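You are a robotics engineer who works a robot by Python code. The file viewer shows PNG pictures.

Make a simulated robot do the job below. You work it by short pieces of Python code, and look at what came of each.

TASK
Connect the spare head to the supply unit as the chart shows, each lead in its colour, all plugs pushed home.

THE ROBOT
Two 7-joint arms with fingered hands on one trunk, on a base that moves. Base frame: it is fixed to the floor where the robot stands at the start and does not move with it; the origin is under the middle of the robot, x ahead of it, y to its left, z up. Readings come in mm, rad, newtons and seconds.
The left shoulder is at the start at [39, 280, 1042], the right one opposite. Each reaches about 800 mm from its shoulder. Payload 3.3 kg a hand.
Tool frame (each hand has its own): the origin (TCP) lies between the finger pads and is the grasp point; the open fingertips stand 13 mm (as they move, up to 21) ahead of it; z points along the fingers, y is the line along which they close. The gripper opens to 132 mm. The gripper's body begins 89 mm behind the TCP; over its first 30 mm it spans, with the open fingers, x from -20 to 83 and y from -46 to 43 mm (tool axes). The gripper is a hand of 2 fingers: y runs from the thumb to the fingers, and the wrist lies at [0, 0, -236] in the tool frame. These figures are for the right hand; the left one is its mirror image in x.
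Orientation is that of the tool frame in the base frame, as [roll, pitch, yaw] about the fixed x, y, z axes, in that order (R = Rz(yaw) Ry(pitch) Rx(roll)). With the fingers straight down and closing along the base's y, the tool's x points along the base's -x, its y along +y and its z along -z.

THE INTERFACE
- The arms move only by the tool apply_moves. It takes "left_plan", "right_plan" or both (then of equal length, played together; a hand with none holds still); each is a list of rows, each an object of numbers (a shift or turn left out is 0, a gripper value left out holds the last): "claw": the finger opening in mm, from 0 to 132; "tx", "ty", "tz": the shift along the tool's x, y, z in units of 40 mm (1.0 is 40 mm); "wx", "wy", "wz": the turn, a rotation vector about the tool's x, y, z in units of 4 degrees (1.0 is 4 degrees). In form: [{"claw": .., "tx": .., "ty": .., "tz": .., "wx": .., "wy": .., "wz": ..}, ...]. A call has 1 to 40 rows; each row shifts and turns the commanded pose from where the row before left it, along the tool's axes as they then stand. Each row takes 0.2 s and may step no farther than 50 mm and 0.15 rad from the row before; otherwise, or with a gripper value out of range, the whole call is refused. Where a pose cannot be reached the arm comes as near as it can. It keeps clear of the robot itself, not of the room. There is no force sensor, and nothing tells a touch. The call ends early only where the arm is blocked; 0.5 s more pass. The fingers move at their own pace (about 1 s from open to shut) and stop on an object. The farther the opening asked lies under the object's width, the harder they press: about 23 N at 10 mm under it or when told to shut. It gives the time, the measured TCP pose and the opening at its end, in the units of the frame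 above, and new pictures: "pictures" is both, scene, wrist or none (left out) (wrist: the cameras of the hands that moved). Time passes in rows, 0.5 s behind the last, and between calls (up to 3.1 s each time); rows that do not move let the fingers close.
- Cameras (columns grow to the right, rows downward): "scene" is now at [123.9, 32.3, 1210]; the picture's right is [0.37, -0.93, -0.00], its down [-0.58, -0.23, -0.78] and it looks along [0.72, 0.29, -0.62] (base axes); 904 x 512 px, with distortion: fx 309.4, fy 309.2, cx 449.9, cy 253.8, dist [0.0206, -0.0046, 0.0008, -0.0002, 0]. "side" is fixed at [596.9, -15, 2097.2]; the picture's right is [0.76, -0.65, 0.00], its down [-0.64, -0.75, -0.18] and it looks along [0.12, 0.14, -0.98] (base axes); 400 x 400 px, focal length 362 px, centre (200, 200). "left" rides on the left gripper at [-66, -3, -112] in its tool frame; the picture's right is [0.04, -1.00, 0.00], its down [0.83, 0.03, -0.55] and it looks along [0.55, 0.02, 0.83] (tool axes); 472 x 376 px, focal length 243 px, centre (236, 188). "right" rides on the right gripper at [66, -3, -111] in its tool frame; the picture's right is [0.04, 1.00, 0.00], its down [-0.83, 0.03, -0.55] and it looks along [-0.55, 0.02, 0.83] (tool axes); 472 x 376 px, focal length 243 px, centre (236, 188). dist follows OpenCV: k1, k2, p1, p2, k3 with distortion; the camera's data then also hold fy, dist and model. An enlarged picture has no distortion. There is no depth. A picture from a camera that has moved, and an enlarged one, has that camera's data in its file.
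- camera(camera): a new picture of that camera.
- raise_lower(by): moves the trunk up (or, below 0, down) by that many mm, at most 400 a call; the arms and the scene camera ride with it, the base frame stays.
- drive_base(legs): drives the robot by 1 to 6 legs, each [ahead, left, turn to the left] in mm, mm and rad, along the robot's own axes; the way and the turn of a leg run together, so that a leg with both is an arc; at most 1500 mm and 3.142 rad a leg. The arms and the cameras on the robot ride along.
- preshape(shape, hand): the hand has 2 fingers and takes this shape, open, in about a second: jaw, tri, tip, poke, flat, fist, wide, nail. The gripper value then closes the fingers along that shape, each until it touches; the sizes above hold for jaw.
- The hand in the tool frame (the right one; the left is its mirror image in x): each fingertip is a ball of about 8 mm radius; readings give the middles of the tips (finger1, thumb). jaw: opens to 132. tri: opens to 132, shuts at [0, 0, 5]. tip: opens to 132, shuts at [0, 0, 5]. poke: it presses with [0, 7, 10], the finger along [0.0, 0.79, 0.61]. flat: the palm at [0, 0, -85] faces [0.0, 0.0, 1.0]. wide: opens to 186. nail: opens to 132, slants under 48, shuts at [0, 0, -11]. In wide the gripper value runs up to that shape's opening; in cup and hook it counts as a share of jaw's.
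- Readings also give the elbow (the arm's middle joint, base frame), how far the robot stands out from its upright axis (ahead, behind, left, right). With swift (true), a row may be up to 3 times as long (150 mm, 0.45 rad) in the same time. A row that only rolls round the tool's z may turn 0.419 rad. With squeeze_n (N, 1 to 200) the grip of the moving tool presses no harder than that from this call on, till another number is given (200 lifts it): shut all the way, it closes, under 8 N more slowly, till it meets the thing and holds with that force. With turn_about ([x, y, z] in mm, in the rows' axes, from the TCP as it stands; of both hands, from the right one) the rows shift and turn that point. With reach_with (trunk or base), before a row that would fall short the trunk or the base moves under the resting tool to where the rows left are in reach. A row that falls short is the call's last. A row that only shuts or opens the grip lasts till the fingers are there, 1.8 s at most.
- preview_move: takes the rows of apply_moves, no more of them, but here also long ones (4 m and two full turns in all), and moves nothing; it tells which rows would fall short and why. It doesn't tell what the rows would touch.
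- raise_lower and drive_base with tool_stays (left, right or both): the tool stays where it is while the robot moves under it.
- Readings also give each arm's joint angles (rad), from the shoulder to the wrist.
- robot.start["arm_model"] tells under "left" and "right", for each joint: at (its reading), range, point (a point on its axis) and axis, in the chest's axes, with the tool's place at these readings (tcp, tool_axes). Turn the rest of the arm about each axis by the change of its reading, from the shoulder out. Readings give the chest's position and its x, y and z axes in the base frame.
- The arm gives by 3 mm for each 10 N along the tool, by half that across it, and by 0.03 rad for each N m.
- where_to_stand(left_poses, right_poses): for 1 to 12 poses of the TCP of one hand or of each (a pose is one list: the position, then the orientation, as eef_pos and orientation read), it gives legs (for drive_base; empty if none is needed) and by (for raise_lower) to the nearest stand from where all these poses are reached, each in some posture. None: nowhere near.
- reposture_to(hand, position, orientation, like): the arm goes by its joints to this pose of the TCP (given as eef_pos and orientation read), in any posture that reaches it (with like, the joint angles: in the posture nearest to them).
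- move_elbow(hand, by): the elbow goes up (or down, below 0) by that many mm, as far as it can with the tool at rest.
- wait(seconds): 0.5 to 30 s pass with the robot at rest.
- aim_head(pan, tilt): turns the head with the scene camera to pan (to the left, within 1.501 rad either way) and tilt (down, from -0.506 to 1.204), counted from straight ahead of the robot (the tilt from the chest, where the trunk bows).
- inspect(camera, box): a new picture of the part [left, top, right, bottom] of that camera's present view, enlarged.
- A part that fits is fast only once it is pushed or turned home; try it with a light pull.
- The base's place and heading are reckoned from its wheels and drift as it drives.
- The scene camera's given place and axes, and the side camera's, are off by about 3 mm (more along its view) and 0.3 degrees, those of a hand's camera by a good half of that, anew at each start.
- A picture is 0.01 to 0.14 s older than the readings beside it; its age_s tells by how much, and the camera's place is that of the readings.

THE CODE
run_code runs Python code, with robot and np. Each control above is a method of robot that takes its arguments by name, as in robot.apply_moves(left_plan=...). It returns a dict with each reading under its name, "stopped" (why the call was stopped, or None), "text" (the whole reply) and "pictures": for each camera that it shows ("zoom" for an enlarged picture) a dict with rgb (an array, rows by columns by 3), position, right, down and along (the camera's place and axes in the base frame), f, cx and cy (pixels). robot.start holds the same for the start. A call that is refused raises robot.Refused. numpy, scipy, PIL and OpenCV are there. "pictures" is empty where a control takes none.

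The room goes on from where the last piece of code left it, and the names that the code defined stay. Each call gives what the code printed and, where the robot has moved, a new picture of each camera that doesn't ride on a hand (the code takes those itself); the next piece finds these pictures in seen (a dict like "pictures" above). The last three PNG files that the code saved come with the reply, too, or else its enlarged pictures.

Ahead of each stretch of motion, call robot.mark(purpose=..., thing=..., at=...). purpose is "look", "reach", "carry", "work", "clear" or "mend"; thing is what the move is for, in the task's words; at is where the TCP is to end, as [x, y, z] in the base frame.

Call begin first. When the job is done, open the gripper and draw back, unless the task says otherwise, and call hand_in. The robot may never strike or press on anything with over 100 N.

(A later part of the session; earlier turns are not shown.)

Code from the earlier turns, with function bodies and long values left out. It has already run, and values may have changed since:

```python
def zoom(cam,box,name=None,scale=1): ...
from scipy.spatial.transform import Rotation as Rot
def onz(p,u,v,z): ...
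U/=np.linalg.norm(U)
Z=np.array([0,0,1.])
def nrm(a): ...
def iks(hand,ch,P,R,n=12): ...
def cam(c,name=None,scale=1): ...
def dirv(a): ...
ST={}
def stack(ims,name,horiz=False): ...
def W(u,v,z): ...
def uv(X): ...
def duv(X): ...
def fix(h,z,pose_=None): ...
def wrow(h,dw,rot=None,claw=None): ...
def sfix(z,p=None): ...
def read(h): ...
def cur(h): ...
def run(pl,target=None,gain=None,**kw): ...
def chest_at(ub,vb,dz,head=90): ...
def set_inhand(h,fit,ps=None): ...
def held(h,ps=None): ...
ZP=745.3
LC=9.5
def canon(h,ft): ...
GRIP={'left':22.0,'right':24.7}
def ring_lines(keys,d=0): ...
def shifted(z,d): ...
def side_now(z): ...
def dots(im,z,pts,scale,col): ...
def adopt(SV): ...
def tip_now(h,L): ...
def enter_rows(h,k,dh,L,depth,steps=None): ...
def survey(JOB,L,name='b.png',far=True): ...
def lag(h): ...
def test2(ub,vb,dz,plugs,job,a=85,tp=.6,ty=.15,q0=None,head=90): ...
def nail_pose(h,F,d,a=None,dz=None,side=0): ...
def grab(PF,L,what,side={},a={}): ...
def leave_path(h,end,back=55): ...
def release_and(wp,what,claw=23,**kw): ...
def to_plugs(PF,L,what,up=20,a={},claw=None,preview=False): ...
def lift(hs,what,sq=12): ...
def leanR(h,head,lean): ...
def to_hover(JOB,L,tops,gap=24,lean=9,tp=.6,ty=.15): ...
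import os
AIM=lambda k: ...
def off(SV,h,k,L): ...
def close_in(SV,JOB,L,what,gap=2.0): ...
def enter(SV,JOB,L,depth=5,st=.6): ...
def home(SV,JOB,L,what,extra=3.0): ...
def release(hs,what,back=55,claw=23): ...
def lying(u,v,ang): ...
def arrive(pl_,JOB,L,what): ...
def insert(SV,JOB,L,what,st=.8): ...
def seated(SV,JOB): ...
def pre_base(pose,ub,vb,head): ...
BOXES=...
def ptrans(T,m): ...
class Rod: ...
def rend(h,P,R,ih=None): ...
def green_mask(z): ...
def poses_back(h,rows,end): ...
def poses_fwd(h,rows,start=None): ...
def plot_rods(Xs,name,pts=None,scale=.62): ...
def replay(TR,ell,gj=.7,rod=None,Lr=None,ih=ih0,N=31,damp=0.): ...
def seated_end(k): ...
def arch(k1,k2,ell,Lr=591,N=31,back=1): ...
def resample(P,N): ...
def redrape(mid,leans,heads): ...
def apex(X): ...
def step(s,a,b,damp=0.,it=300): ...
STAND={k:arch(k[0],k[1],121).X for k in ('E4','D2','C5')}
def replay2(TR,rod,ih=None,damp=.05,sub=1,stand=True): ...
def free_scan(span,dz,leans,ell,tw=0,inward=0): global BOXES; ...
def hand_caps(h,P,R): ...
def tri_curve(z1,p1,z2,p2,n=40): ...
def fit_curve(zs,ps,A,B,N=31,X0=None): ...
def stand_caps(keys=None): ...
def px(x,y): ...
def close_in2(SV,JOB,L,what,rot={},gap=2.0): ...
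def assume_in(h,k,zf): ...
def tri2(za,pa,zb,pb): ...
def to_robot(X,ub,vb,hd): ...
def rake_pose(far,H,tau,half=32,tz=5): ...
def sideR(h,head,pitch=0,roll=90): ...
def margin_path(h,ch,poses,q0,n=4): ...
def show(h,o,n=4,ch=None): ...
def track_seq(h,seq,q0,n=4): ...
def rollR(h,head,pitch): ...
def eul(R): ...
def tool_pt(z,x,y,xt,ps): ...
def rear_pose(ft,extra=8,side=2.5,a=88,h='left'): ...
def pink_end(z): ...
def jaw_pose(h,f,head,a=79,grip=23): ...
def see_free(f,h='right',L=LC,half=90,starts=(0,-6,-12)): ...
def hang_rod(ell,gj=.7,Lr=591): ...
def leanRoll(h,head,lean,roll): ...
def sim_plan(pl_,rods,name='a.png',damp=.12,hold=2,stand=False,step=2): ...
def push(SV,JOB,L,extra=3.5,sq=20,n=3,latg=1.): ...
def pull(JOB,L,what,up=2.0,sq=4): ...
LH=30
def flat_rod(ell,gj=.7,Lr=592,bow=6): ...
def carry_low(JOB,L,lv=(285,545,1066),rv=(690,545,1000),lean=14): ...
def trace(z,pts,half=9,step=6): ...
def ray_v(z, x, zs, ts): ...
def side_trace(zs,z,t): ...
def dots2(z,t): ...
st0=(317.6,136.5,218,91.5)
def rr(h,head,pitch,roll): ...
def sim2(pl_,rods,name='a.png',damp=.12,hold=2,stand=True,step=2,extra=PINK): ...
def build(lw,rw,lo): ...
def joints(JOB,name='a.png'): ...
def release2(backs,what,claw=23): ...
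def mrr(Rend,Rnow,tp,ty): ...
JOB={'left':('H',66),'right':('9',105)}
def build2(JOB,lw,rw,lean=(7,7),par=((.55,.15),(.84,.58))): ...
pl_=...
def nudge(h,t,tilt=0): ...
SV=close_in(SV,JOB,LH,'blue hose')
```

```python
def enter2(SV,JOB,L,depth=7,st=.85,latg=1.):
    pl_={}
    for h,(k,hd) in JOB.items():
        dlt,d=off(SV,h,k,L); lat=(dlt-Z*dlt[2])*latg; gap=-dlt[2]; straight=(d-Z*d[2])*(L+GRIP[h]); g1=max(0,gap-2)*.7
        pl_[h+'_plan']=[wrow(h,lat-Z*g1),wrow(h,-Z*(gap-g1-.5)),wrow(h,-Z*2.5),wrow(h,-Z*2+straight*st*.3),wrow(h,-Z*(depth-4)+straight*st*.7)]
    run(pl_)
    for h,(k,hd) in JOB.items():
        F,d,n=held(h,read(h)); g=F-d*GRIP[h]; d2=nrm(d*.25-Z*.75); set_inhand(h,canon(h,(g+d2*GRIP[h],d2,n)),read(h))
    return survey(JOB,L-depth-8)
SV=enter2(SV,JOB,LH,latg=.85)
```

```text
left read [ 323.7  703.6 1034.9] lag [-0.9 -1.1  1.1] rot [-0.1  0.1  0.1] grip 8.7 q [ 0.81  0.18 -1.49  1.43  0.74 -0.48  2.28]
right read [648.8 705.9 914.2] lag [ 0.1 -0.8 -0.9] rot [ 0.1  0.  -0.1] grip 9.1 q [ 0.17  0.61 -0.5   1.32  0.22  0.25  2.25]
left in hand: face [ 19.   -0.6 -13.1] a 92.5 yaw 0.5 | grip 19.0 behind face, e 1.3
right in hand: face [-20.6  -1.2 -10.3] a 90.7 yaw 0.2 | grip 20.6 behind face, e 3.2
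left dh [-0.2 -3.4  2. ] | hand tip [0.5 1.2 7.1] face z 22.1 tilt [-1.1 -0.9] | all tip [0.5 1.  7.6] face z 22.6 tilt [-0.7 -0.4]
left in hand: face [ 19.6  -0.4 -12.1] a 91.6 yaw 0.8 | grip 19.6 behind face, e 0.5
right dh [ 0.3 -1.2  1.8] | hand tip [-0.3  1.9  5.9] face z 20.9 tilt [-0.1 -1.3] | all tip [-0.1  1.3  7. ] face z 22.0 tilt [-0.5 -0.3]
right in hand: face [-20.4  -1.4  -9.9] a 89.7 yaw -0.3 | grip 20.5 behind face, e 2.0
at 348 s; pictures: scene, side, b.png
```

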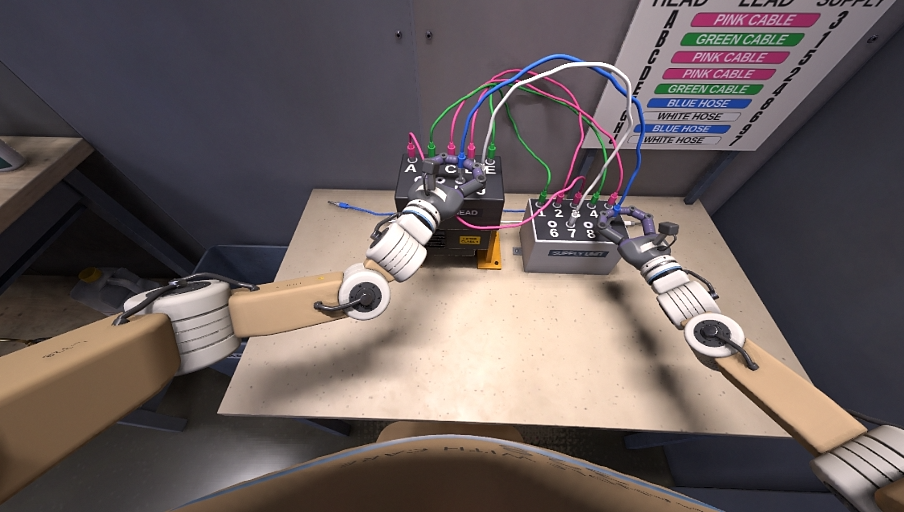

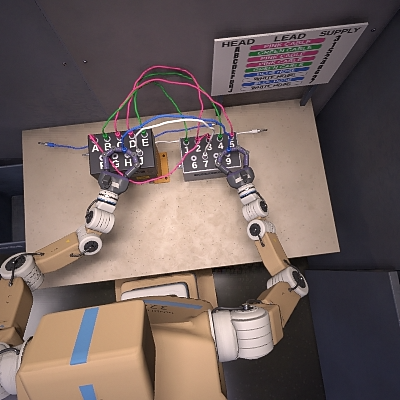

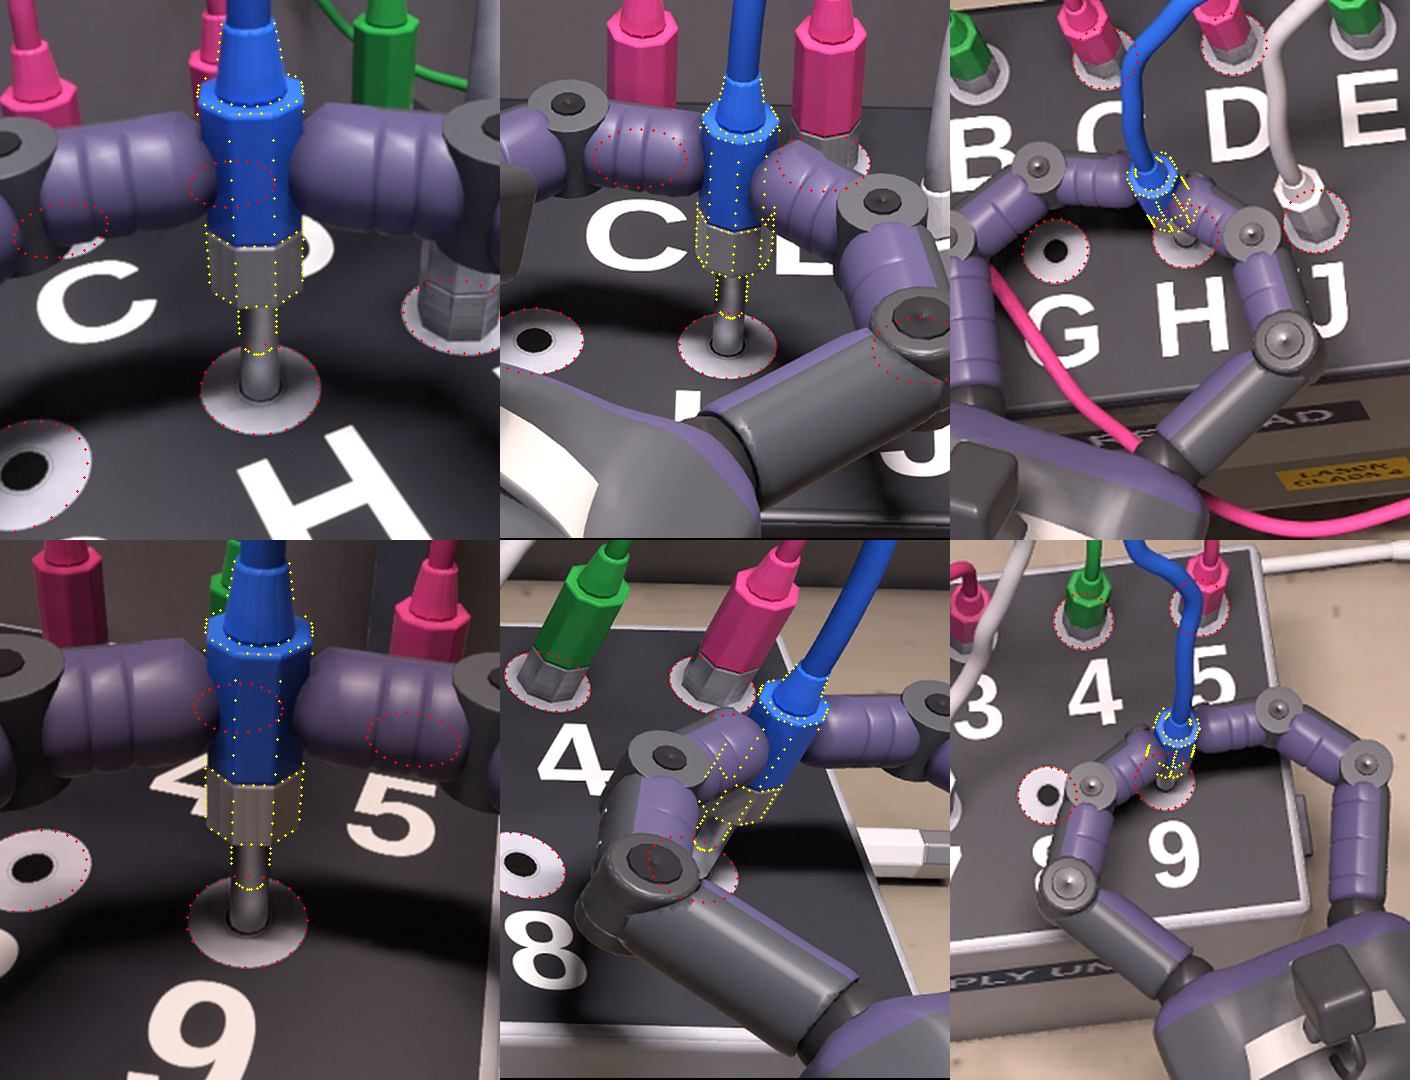

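```python
SV=push(SV,JOB,LC,extra=7.5,sq=20,n=7,latg=.8)
print(seated(SV,JOB)); joints(JOB)
```

```text
left read [ 323.4  703.4 1010.4] lag [-0.4 -0.8  6.7] rot [ 0.4 -0.3  0.1] grip 8.3 q [ 0.77  0.15 -1.49  1.32  0.75 -0.38  2.3 ]
right read [648.1 706.2 890.3] lag [-0.3  0.3  4.6] rot [0.3 0.1 0.1] grip 8.6 q [ 0.2   0.55 -0.51  1.18  0.22  0.35  2.23]
left dh [ 0.4 -2.4  0.7] | hand tip [ 0.6  1.3 -9.6] face z -0.1 tilt [0.6 2.3] | all tip [ 0.5  1.2 -9.8] face z -0.3 tilt [0.3 1.6]
left in hand: face [ 19.2  -0.5 -10.9] a 90.0 yaw 0.9 | grip 19.2 behind face, e 1.1
right dh [-0.4  0.6 -0.7] | hand tip [-0.3  0.6 -9.3] face z 0.2 tilt [-0.7 -0.6] | all tip [-0.3  0.6 -9.3] face z 0.2 tilt [-0.7 -0.5]
right in hand: face [-20.7  -1.4  -9.2] a 90.2 yaw -0.5 | grip 20.7 behind face, e 2.9
{'left': 0.4, 'right': 0.58}
at 350 s; pictures: scene, side, b.png, a.png
```

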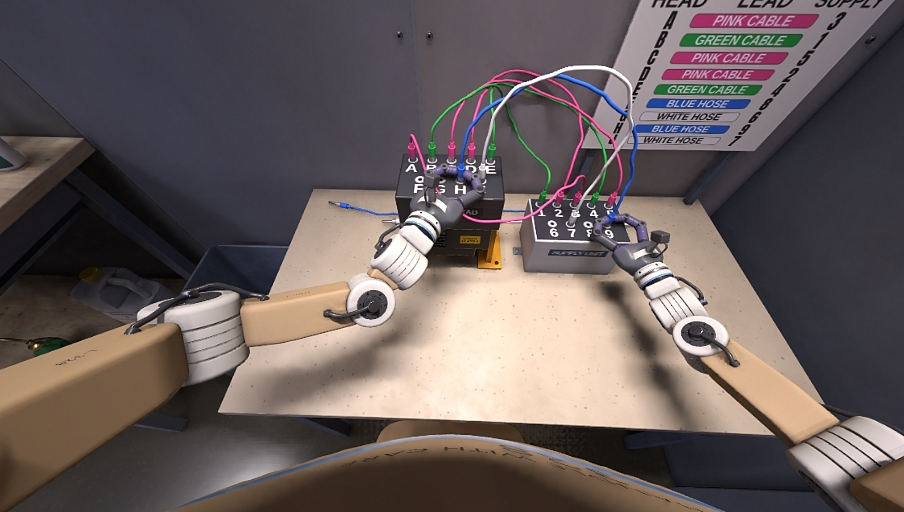

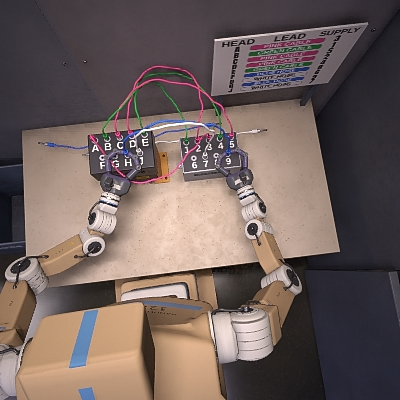

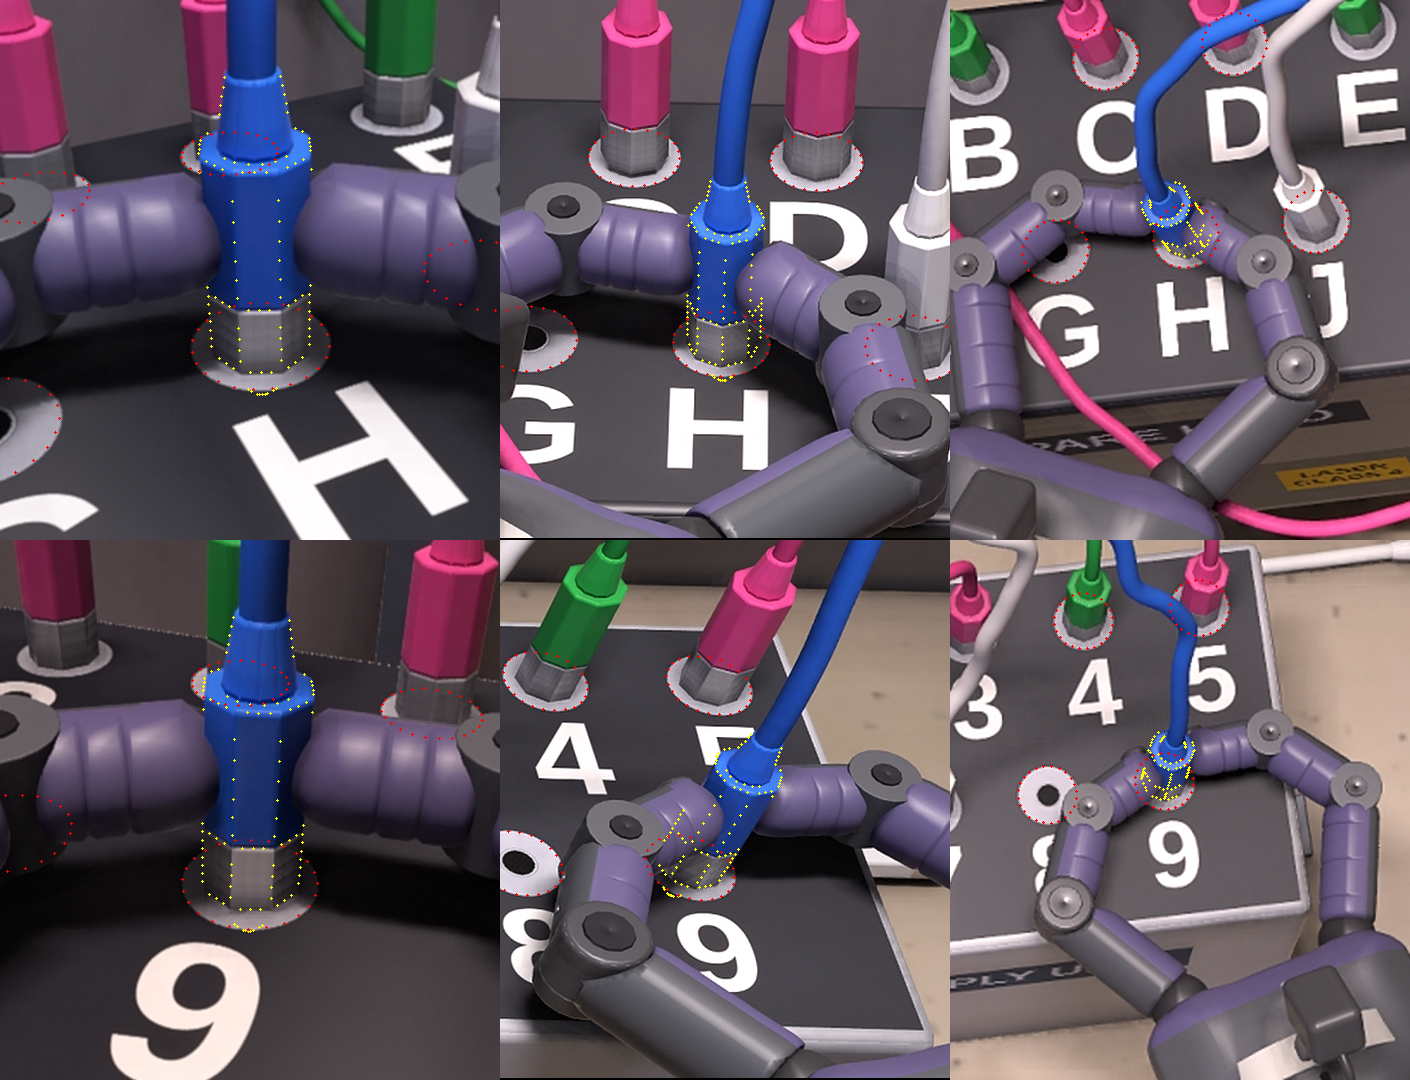

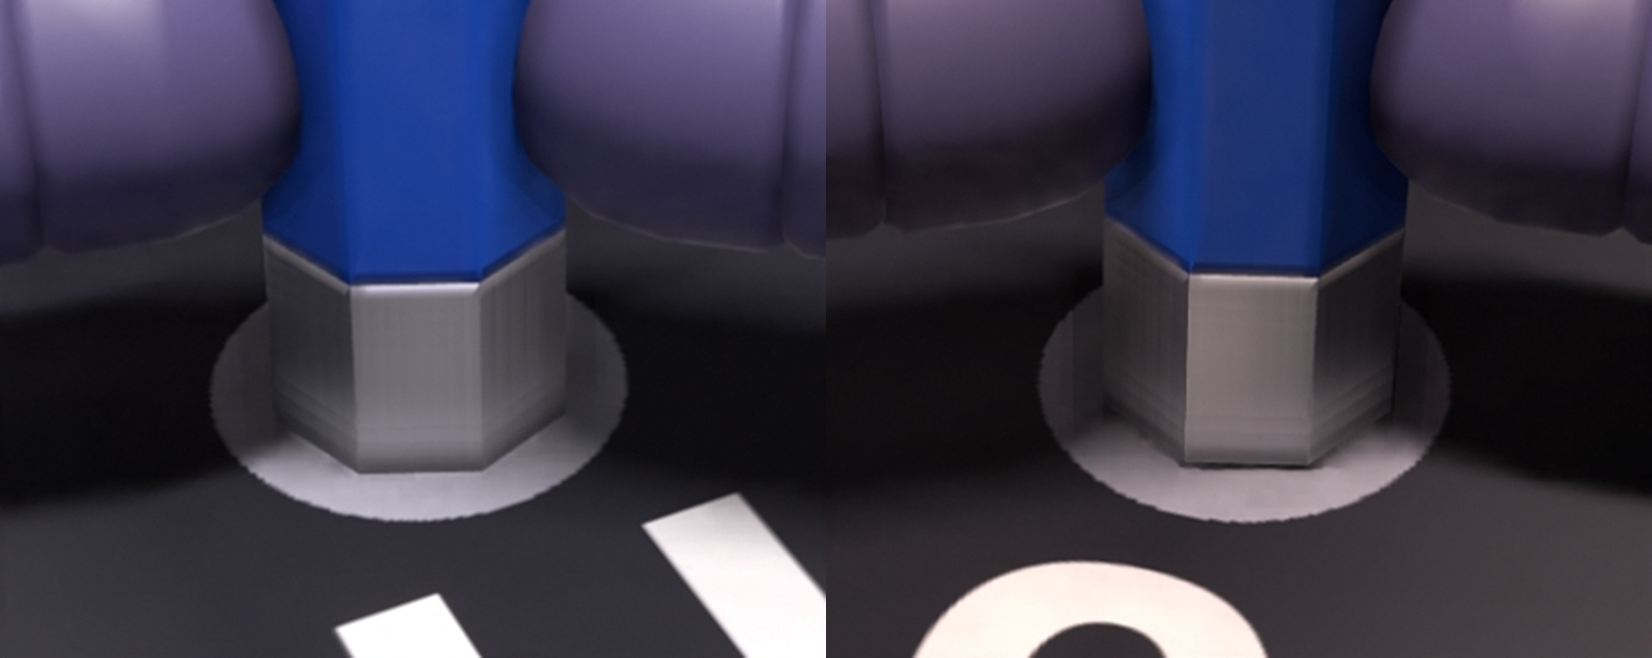

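```python
run({'right_plan':[wrow('right',-Z*1.4,claw=0),wrow('right',-Z*1.2,claw=0)]},squeeze_n=20)
SV=survey(JOB,LC); print(seated(SV,JOB)); joints(JOB); os.remove('b.png')
```

```text
right read [647.7 705.2 889.5] lag [-0.8 -0.7  6.4] rot [0.5 0.1 0.1] grip 8.7 q [ 0.2   0.54 -0.51  1.17  0.22  0.36  2.23]
left dh [ 0.5 -2.4  0.7] | hand tip [ 0.6  1.4 -9.7] face z -0.2 tilt [0.7 2.4] | all tip [ 0.5  1.2 -9.8] face z -0.3 tilt [0.3 1.6]
left in hand: face [ 19.3  -0.6 -10.9] a 90.0 yaw 0.8 | grip 19.3 behind face, e 1.1
right dh [-0.6 -0.1 -1. ] | hand tip [-0.3  0.8 -9.6] face z -0.1 tilt [-0.4 -0.3] | all tip [-0.3  0.7 -9.6] face z -0.1 tilt [-0.4 -0.4]
right in hand: face [-20.7  -1.2  -8.9] a 90.3 yaw -0.3 | grip 20.7 behind face, e 3.2
{'left': 0.32, 'right': 0.31}
at 350 s; pictures: scene, side, a.png
```

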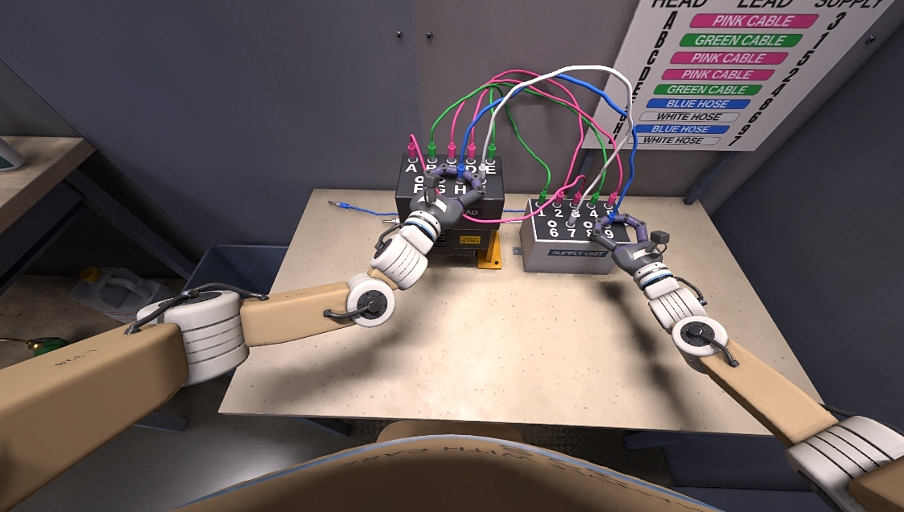

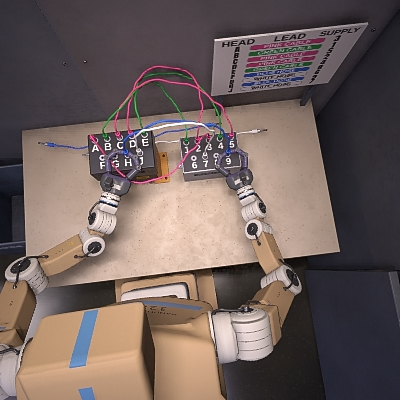

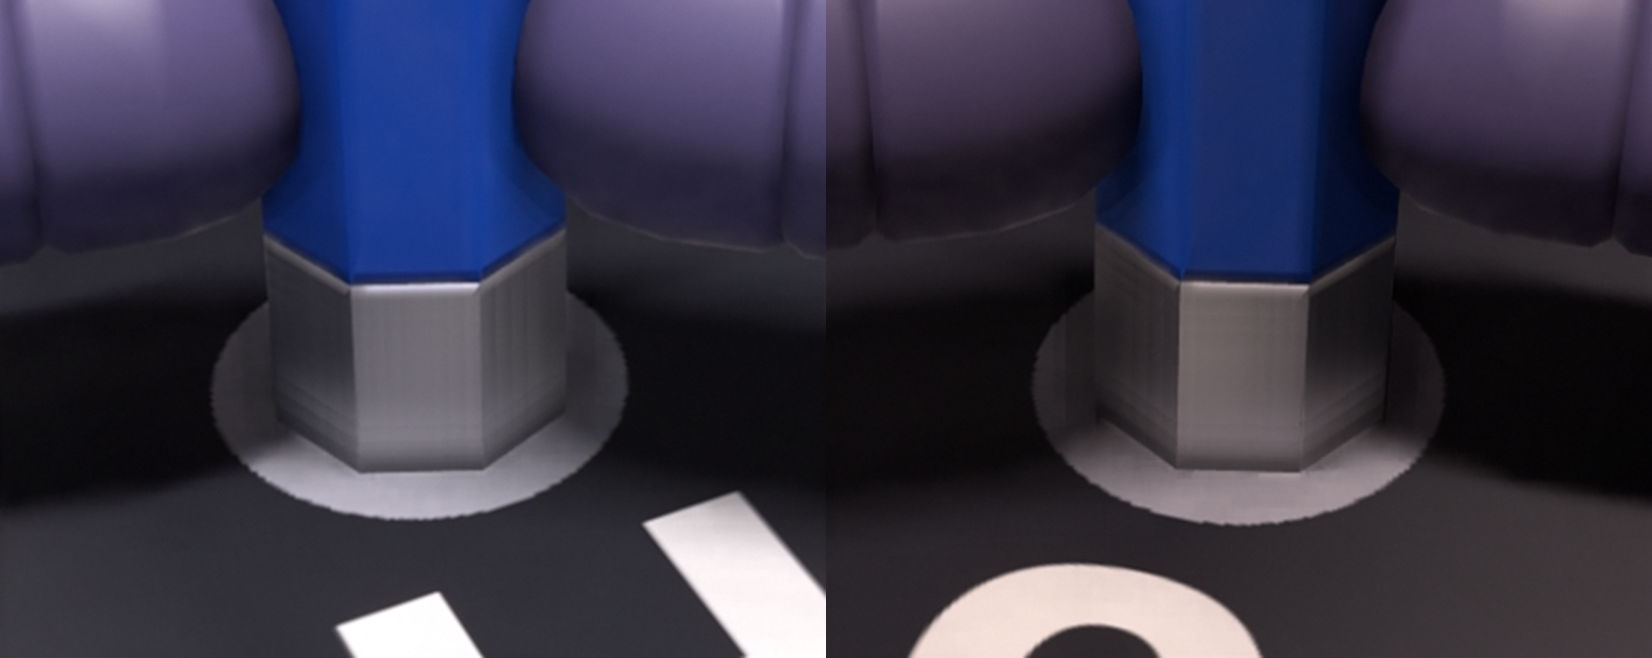

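```python
SV=pull(JOB,LC,'blue hose',up=2.5)
print(seated(SV,JOB)); joints(JOB); os.remove('b.png')
```

```text
left read [ 324.2  702.6 1011.4] lag [ 0.3 -1.5 -1.5] rot [-0.   0.2  0. ] grip 8.2 q [ 0.78  0.16 -1.51  1.35  0.76 -0.41  2.3 ]
right read [648.8 705.3 890.2] lag [ 0.3 -0.6 -1.8] rot [-0.1  0.1  0.2] grip 8.9 q [ 0.18  0.56 -0.5   1.21  0.22  0.33  2.23]
left dh [ 1.7 -2.4  0.5] | hand tip [ 0.5  1.1 -9.5] face z -0.0 tilt [0.8 2.1] | all tip [ 0.4  1.1 -9.8] face z -0.3 tilt [0.4 1.2]
left in hand: face [ 20.5  -0.7 -10. ] a 89.7 yaw 0.4 | grip 20.5 behind face, e 1.9
right dh [-0.1  0.7 -1.3] | hand tip [-0.2  0.3 -9.2] face z 0.3 tilt [-0.5 -0.2] | all tip [-0.2  0.6 -9.5] face z -0.0 tilt [-0.4 -0.4]
right in hand: face [-21.6  -1.6  -8. ] a 89.7 yaw -0.1 | grip 21.6 behind face, e 3.9
{'left': 0.33, 'right': 0.32}
at 351 s; pictures: scene, side, a.png
```

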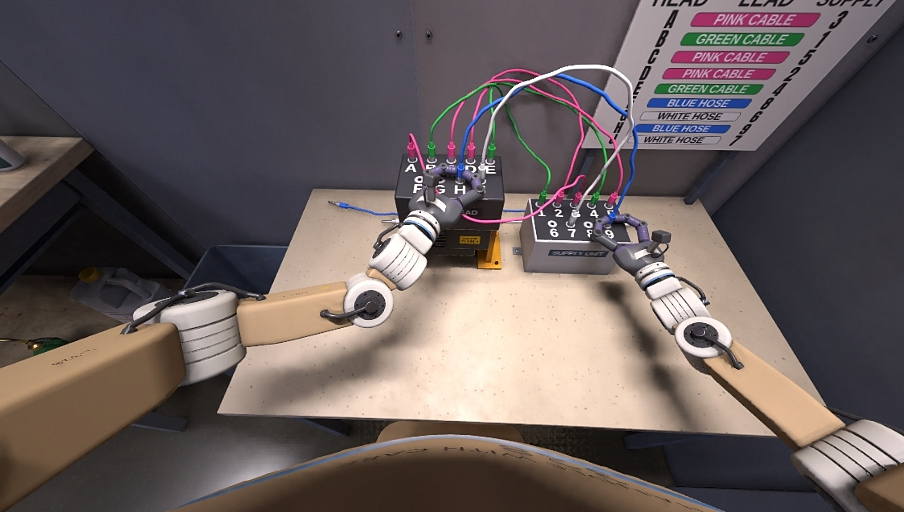

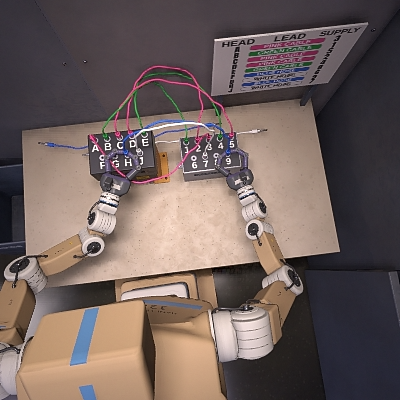

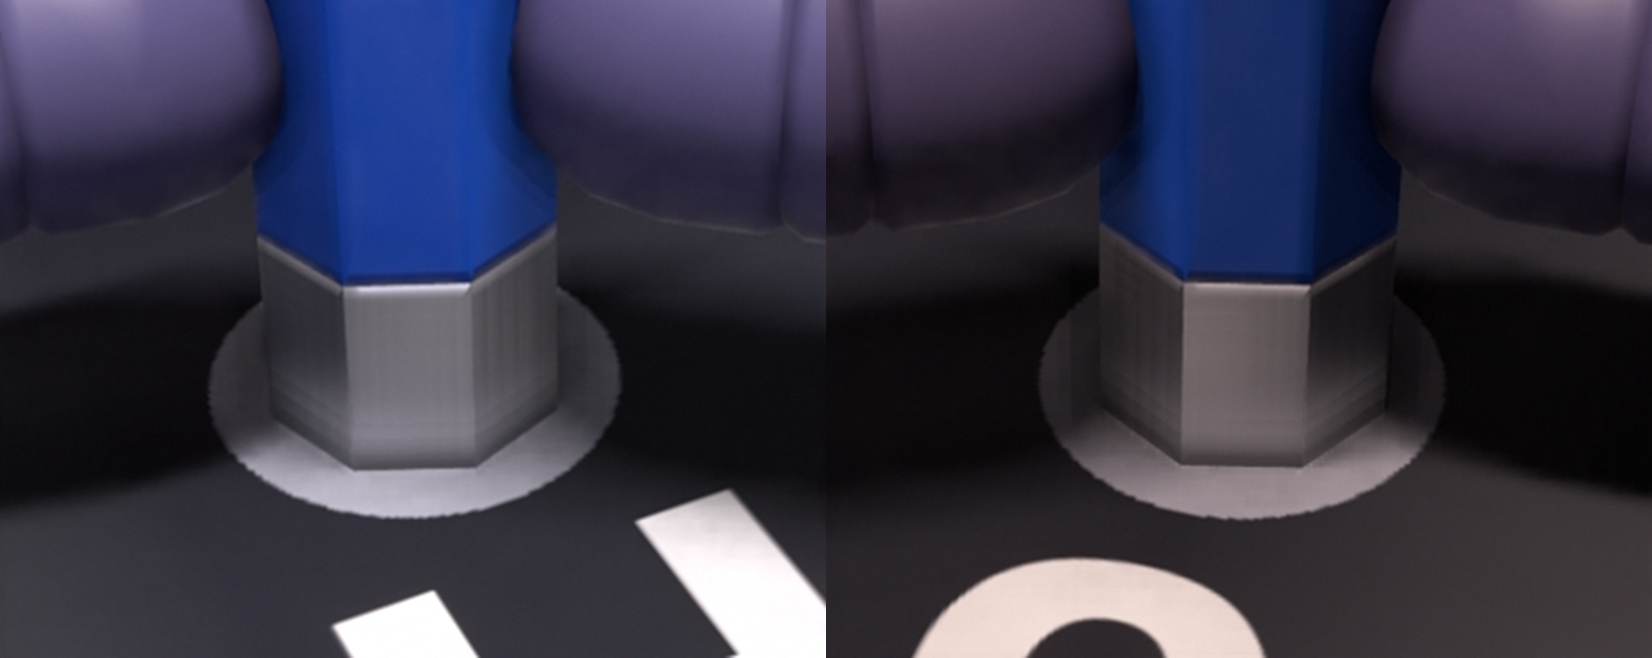

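```python
zA=sfix(zoom('scene',[320,180,420,237],'a.png')); zB=side_now(zoom('side',[34,118,104,188],'b.png',2))
print(BOXES)
```

```text
[((197, 644, 738), (402, 775, 990.5)), ((486, 646, 738), (692, 777, 870)), ((-125, 305, 600), (1025, 930, 738)), ((-500, 930, 0), (1500, 1100, 2000)), ((612, 896, 922), (1030, 930, 1241))]
at 351 s; pictures: a.png, b.png
```

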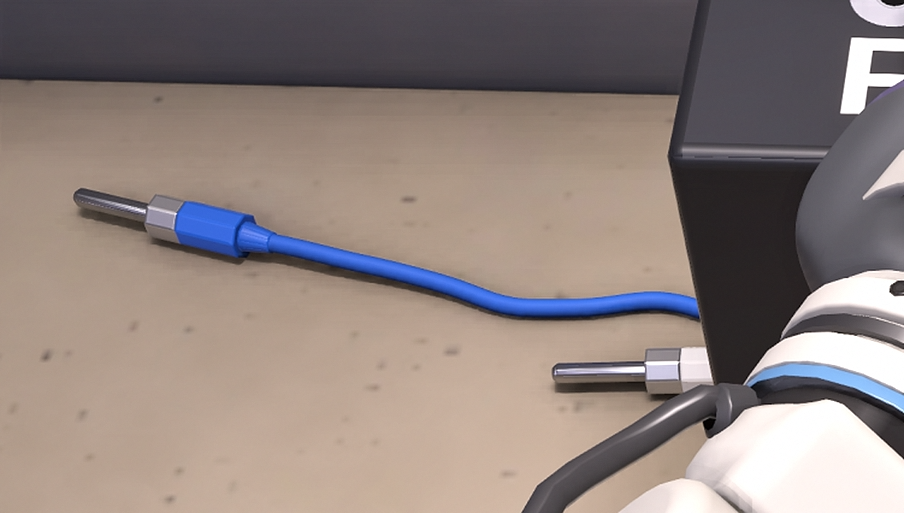

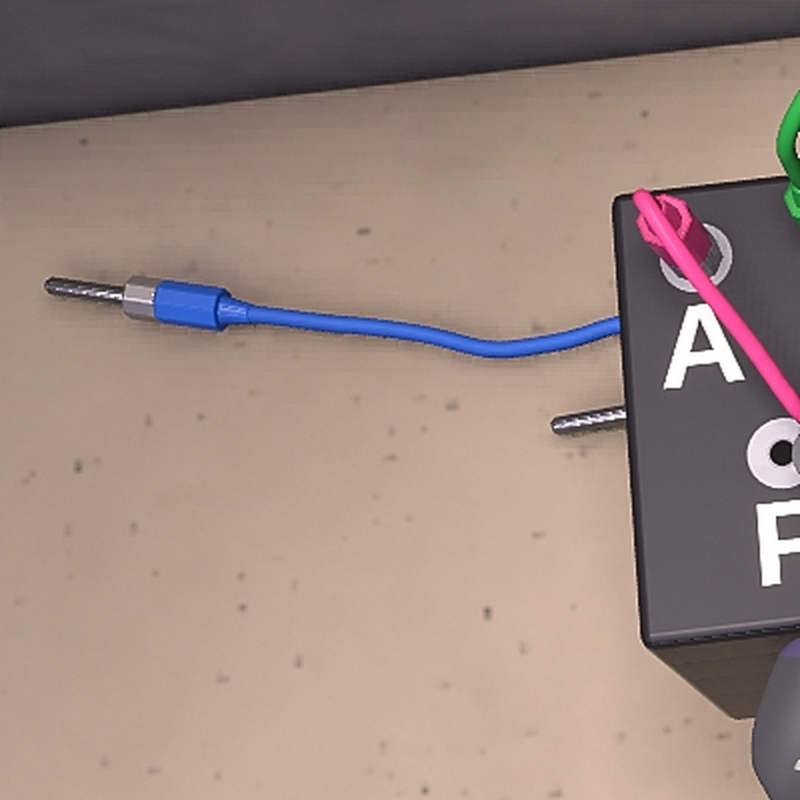

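```python
print('white tip',uv(onz(zA,552,372,ZP)).round(1),uv(onz(zB,552/2,427/2,ZP)).round(1),'face',uv(onz(zA,650,371,ZP)).round(1))
print('blue tip',uv(onz(zA,74,195,ZP)).round(1),uv(onz(zB,45/2,285/2,ZP)).round(1),'relief',uv(onz(zA,270,242,ZP)).round(1))
print([uv(onz(zA,*p,741)).round().tolist() for p in [(350,260),(440,283),(520,307),(600,304),(660,300),(695,307)]])
print([uv(onz(zB,p[0]/2,p[1]/2,741)).round().tolist() for p in [(320,322),(420,334),(490,349),(560,340),(615,325)]])
print('wall',uv(onz(zA,300,86,738)).round(),uv(onz(zB,150,47,738)).round())
zC=side_now(zoom('side',[140,85,290,235],'a.png',2)); zD=sfix(zoom('scene',[480,150,720,286],'b.png'))
```

```text
white tip [102.2 798.1 745.3] [102.7 796.5 745.3] face [132.7 799.6 745.3]
blue tip [-67.3 869.5 745.3] [-66.6 867.5 745.3] relief [  1.7 850.6 745.3]
[[27.0, 848.0, 741.0], [58.0, 839.0, 741.0], [86.0, 829.0, 741.0], [111.0, 831.0, 741.0], [130.0, 834.0, 741.0], [142.0, 831.0, 741.0]]
[[25.0, 845.0, 741.0], [58.0, 836.0, 741.0], [82.0, 828.0, 741.0], [106.0, 829.0, 741.0], [125.0, 832.0, 741.0]]
wall [ -8. 931. 738.] [ 21. 930. 738.]
at 351 s; pictures: a.png, b.png
```

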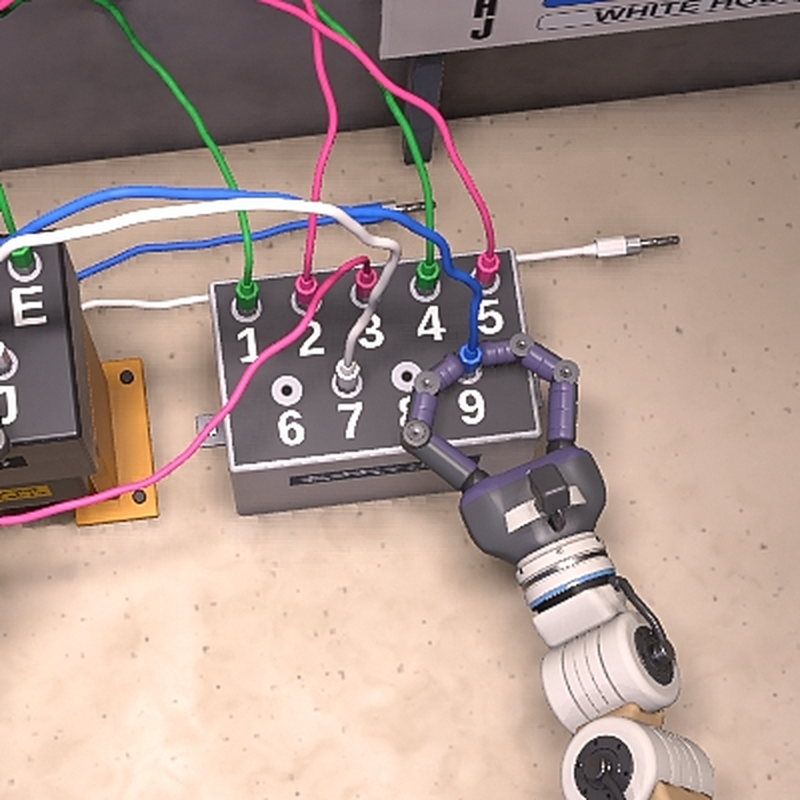

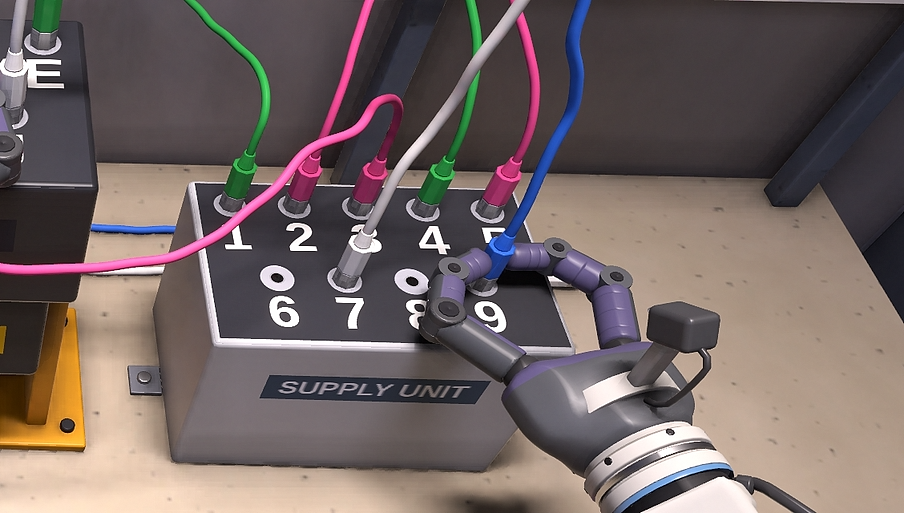

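```python
Pl,Rl=cur('left'); hd=dirv(66); r1=(Pl-hd*100+Z*35,Rl)
pre=(W(40,745,905),rollR('left',95,45))
wl=[(W(185,575,1035),rr('left',70,6,62)),(W(75,630,975),rr('left',84,24,20)),pre]
q=track_seq('left',[(st0,cur('left')),(st0,r1)]+[(st0,p) for p in wl],ST['left_joint angles'],n=6)
wf=lying(132.5,799,182.5)
def rp(a,du=0,dz=0): 
    P,R=nail_pose('left',wf[0],wf[1],a=a); return (P+U*du+Z*dz,R)
for stl in [(220,121,130,38),(240,121,130,45),(260,121,130,50)]:
    print(stl); s1=(stl[0],stl[1],218,stl[3]); pre2=(pre[0]-Z*88,pre[1])
    track_seq('left',[(st0,pre),(s1,pre),(stl,pre2),(stl,rp(104,-15,24)),(stl,rp(104)),(stl,rp(86,-100)),(stl,(W(-10,800,830),rollR('left',100,58))),(stl,(W(-40,810,940),rollR('left',95,24)))],q,n=5)
print([uv(onz(side_now(cam('side')),x,y,h)).round() for h in (0,400,700) for x,y in [(275,272),(282,365)]])
```

```text
0 [ 324.  704. 1013.] [ 0.78  0.15 -1.5   1.34  0.75 -0.4   2.3 ] m 0.56 e 0.0 elbow [  15.  353. 1051.]
   1 [ 283.  613. 1048.] [ 0.65  0.36 -1.54  1.9   1.   -0.53  1.92] m 0.47 e 0.0 elbow [ -44.  316. 1034.]
   2 [ 185.  575. 1035.] [ 0.53  0.66 -1.5   2.22  1.05 -0.61  1.33] m 0.29 e 0.0 elbow [-123.  269. 1046.]
   3 [ 75. 630. 975.] [ 0.76  0.87 -1.48  2.1   0.61 -0.99  1.24] m 0.29 e 0.0 elbow [-172.  288. 1110.]
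   4 [ 40. 745. 905.] [ 0.99  0.54 -1.1   1.33 -0.61 -0.86  1.66] m 0.49 e 0.0 elbow [ -96.  372. 1123.]
(220, 121, 130, 38)
   0 [ 40. 745. 905.] [ 0.99  0.54 -1.1   1.33 -0.61 -0.86  1.66] m 0.85 e 0.0 elbow [ -96.  372. 1123.]
   1 [ 40. 745. 905.] [ 0.35  1.71 -1.2   2.25 -0.47 -1.14  2.75] m 0.25 e 0.1 elbow [-111.  588. 1278.]
   2 [ 40. 745. 817.] [ 0.43  1.73 -1.29  2.26 -0.38 -1.15  2.69] m 0.25 e 0.1 elbow [-110.  589. 1194.]
   3 [143. 801. 758.] [ 0.92  1.28 -1.11  1.11 -1.13  0.11  2.3 ] m 0.21 e 0.1 elbow [ -26.  629. 1113.]
   4 [158. 801. 734.] [ 0.97  1.21 -1.23  1.04 -1.05  0.13  2.31] m 0.35 e 0.0 elbow [  -8.  632. 1103.]
   5 [ 55. 800. 734.] [ 1.15  1.23 -1.53  0.98 -1.2   0.04  2.28] m 0.27 e 0.0 elbow [  -7.  636. 1118.]
   6 [-10. 800. 830.] [ 1.15  1.83 -1.59  1.95 -0.84 -0.58  2.68] m 0.32 e 0.0 elbow [-141.  560. 1194.]
   7 [-40. 810. 940.] [ 1.23  2.09 -2.18  2.27  0.7  -0.98  1.51] m 0.25 e 0.1 elbow [-188.  494. 1204.]
(240, 121, 130, 45)
   0 [ 40. 745. 905.] [ 0.99  0.54 -1.1   1.33 -0.61 -0.86  1.66] m 0.85 e 0.0 elbow [ -96.  372. 1123.]
   1 [ 40. 745. 905.] [ 0.41  1.59 -1.07  2.17 -0.63 -1.1   2.68] m 0.32 e 0.0 elbow [-135.  555. 1249.]
   2 [ 40. 745. 817.] [ 0.42  1.61 -1.08  2.19 -0.58 -1.1   2.66] m 0.32 e 0.1 elbow [-133.  557. 1166.]
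   3 [143. 801. 758.] [ 1.1   1.06 -1.16  0.85 -1.24  0.06  2.12] m 0.23 e 0.1 elbow [  -3.  615. 1101.]
   4 [158. 801. 734.] [ 1.17  1.   -1.41  0.81 -1.1   0.18  2.2 ] m 0.26 e 0.0 elbow [  16.  618. 1098.]
   5 [ 55. 800. 734.] [ 1.33  1.   -1.78  0.77 -1.17  0.15  2.22] m 0.29 e 0.0 elbow [  19.  623. 1116.]
   6 [-10. 800. 830.] [ 1.41  1.67 -1.73  1.86 -0.95 -0.58  2.61] m 0.35 e 0.0 elbow [-146.  545. 1169.]
   7 [-40. 810. 940.] [ 1.31  1.97 -2.06  2.21  0.45 -0.99  1.62] m 0.30 e 0.1 elbow [-199.  471. 1189.]
(260, 121, 130, 50)
   0 [ 40. 745. 905.] [ 0.99  0.54 -1.1   1.33 -0.61 -0.86  1.66] m 0.85 e 0.0 elbow [ -96.  372. 1123.]
   1 [ 40. 745. 905.] [ 0.46  1.52 -1.03  2.11 -0.63 -1.06  2.55] m 0.40 e 0.0 elbow [-143.  527. 1232.]
   2 [ 40. 745. 817.] [ 0.45  1.54 -1.03  2.13 -0.6  -1.06  2.54] m 0.38 e 0.0 elbow [-142.  529. 1149.]
   3 [143. 801. 758.] [ 1.24  0.88 -1.33  0.6  -1.25  0.13  1.99] m 0.22 e 0.1 elbow [  29.  605. 1104.]
   4 [158. 801. 734.] [ 1.28  0.81 -1.61  0.57 -1.09  0.32  2.12] m 0.26 e 0.0 elbow [  50.  605. 1098.]
   5 [ 55. 800. 734.] [ 1.38  0.8  -2.    0.54 -1.13  0.35  2.17] m 0.34 e 0.0 elbow [  53.  608. 1109.]
   6 [-10. 800. 830.] [ 1.57  1.56 -1.86  1.78 -0.94 -0.55  2.55] m 0.39 e 0.0 elbow [-140.  533. 1164.]
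   7 [-40. 810. 940.] [ 1.43  1.9  -2.05  2.15  0.28 -0.96  1.67] m 0.36 e 0.0 elbow [-200.  450. 1174.]
[array([926., 243.,   0.]), array([ 887., -251.,    0.]), array([846., 257., 400.]), array([ 814., -143.,  400.]), array([786., 267., 700.]), array([760., -61., 700.])]
at 351 s; pictures: none, as the robot has not moved
```

```python
from scipy.optimize import minimize
def hang2d(ell,th0,Lr=597,mp=.5,Lp=72,N=40):
    """th0: start angle above level (deg); mp: plug weight as a share of the cord's; returns relief end, tip, end angle"""
    ds=Lr/N
    def E(t):
        th=np.r_[np.radians(th0),t]; z=np.cumsum(np.sin(t)*ds); zm=z-np.sin(t)*ds/2; dth=np.diff(th); w=np.r_[2,np.ones(N-1)]
        return (.5*ell**3*np.sum(w*dth**2)/ds+np.sum(zm)*ds+mp*Lr*(z[-1]+np.sin(t[-1])*25))/1e4
    t=minimize(E,np.linspace(np.radians(th0)-.3,-np.pi/2,N),method='L-BFGS-B',options=dict(maxiter=3000,maxfun=200000)).x
    x,z=np.sum(np.cos(t))*ds,np.sum(np.sin(t))*ds; return round(x),round(z),round(x+np.cos(t[-1])*Lp),round(z+np.sin(t[-1])*Lp),round(np.degrees(t[-1]),1)
for e in (122,150):
    for mp in (.2,.6):
        print(e,mp,[hang2d(e,t,mp=mp) for t in (0,-20,-40)])
for nm in ('f','ft','fh','g'):
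    v_=globals().get(nm)
    if isinstance(v_,tuple): print(nm,uv(v_[0]).round(),duv(v_[1]).round(2))
ch=chest_at(320,126,218,90)
for p,hd,pt,rl in [((160,592,1400),62,-20,0),((200,570,1410),75,-10,0),((220,570,1420),70,-10,-15),((220,570,1420),80,-15,-15),((180,560,1420),70,0,-15),((240,570,1420),62,0,-15)]:
    o=iks('left',ch,W(*p),rr('left',hd,pt,rl),n=16); print(p,hd,pt,rl,[(round(x[0],2),x[1].round(2).tolist(),x[2].round().tolist()) for x in o[:2]])
```

```text
122 0.2 [(76, -567, 76, -639, np.float64(-90.0)), (62, -578, 62, -650, np.float64(-90.0)), (45, -587, 45, -659, np.float64(-90.0))]
122 0.6 [(64, -572, 64, -644, np.float64(-90.0)), (52, -581, 52, -653, np.float64(-90.0)), (38, -589, 38, -661, np.float64(-90.0))]
150 0.2 [(108, -555, 108, -627, np.float64(-89.6)), (87, -571, 87, -643, np.float64(-89.7)), (64, -584, 64, -656, np.float64(-89.8))]
150 0.6 [(89, -561, 89, -633, np.float64(-90.0)), (72, -575, 72, -647, np.float64(-90.0)), (53, -586, 53, -658, np.float64(-90.0))]
ft [115. 863. 744.] [-0.99 -0.16 -0.  ]
g [224. 523. 750.] [ 0.04 -0.04 -1.  ]
(160, 592, 1400) 62 -20 0 [(np.float64(0.11), [0.88, 0.08, 0.2, 2.4, -1.26, -0.86, 1.33], [11.0, 385.0, 1092.0]), (np.float64(0.11), [0.85, 0.28, 0.02, 2.4, -0.99, -0.86, 1.33], [-41.0, 374.0, 1094.0])]
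(200, 570, 1410) 75 -10 0 [(np.float64(0.07), [1.07, 0.12, -0.51, 2.44, -0.08, -1.65, 0.58], [18.0, 412.0, 1137.0]), (np.float64(0.07), [1.04, 0.08, -0.47, 2.44, -0.13, -1.65, 0.58], [29.0, 410.0, 1132.0])]
(220, 570, 1420) 70 -10 -15 [(np.float64(0.11), [1.69, 0.47, -1.41, 2.4, 1.2, -1.61, 0.03], [-67.0, 418.0, 1292.0]), (np.float64(0.11), [1.68, 0.47, -1.39, 2.4, 1.19, -1.61, 0.03], [-67.0, 419.0, 1290.0])]
(220, 570, 1420) 80 -15 -15 [(np.float64(0.14), [1.12, -0.07, -0.36, 2.38, -1.02, -1.72, 1.02], [69.0, 418.0, 1154.0]), (np.float64(0.13), [1.18, 0.06, -0.49, 2.38, -0.82, -1.71, 1.01], [35.0, 425.0, 1167.0])]
(180, 560, 1420) 70 0 -15 [(np.float64(0.11), [2.47, 0.68, -1.45, 2.41, -1.34, -0.61, 2.82], [-122.0, 300.0, 1451.0]), (np.float64(0.11), [2.59, 0.69, -1.61, 2.41, -1.22, -0.61, 2.82], [-123.0, 281.0, 1465.0])]
(240, 570, 1420) 62 0 -15 [(np.float64(0.23), [2.25, 0.6, -1.29, 2.28, -1.24, -0.68, 2.57], [-103.0, 345.0, 1423.0]), (np.float64(0.23), [2.26, 0.61, -1.31, 2.28, -1.22, -0.68, 2.57], [-104.0, 343.0, 1426.0])]
at 351 s; pictures: none, as the robot has not moved
```

```python
ims=[]
for k1,k2 in (('G','6'),('F','8')):
    Xs=[]
    for tw in (0,-60,-116,116):
        r=arch(k1,k2,150,Lr=597,back=0.05); a,b=seated_end(k1),seated_end(k2); r.caps=np.zeros((0,7))
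        r.off=r.phi if False else r.off
        ph0=r.phi
        for s in np.linspace(0,1,8)[1:]:
            Q=Rot.from_rotvec(np.array([0,0,1.])*np.radians(tw*s)).as_matrix(); b2=(b[0],b[1],Q@b[2]); r.step(a,b2)
        for i in range(3): r.step(a,b2)
        Xs.append(r.X.copy()); print(k1,tw,round(np.degrees(r.phi-ph0)),r.X[[5,10,15,20,25]].round().astype(int).tolist())
    ims.append(plot_rods(Xs,None,STAND['J7']).crop((50,100,1400,600)))
stack(ims,'a.png')
```

```text
G 0 0 [[300, 697, 1129], [374, 700, 1192], [470, 702, 1184], [532, 700, 1109], [540, 697, 1010]]
G -60 51 [[299, 687, 1128], [372, 668, 1190], [468, 657, 1181], [530, 665, 1106], [539, 685, 1010]]
G -116 97 [[297, 678, 1128], [365, 641, 1185], [459, 620, 1171], [521, 637, 1099], [535, 675, 1008]]
G 116 -99 [[297, 712, 1128], [365, 749, 1185], [458, 771, 1171], [521, 754, 1099], [535, 717, 1008]]
F 0 0 [[276, 695, 1122], [364, 695, 1163], [462, 695, 1149], [544, 695, 1094], [595, 696, 1010]]
F -60 57 [[275, 690, 1122], [364, 682, 1163], [461, 679, 1148], [543, 684, 1093], [595, 691, 1009]]
F -116 110 [[274, 685, 1122], [362, 668, 1162], [459, 663, 1146], [541, 672, 1091], [593, 688, 1009]]
F 116 -110 [[274, 705, 1122], [362, 722, 1162], [459, 728, 1146], [541, 719, 1091], [593, 704, 1009]]
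at 351 s; pictures: a.png
```

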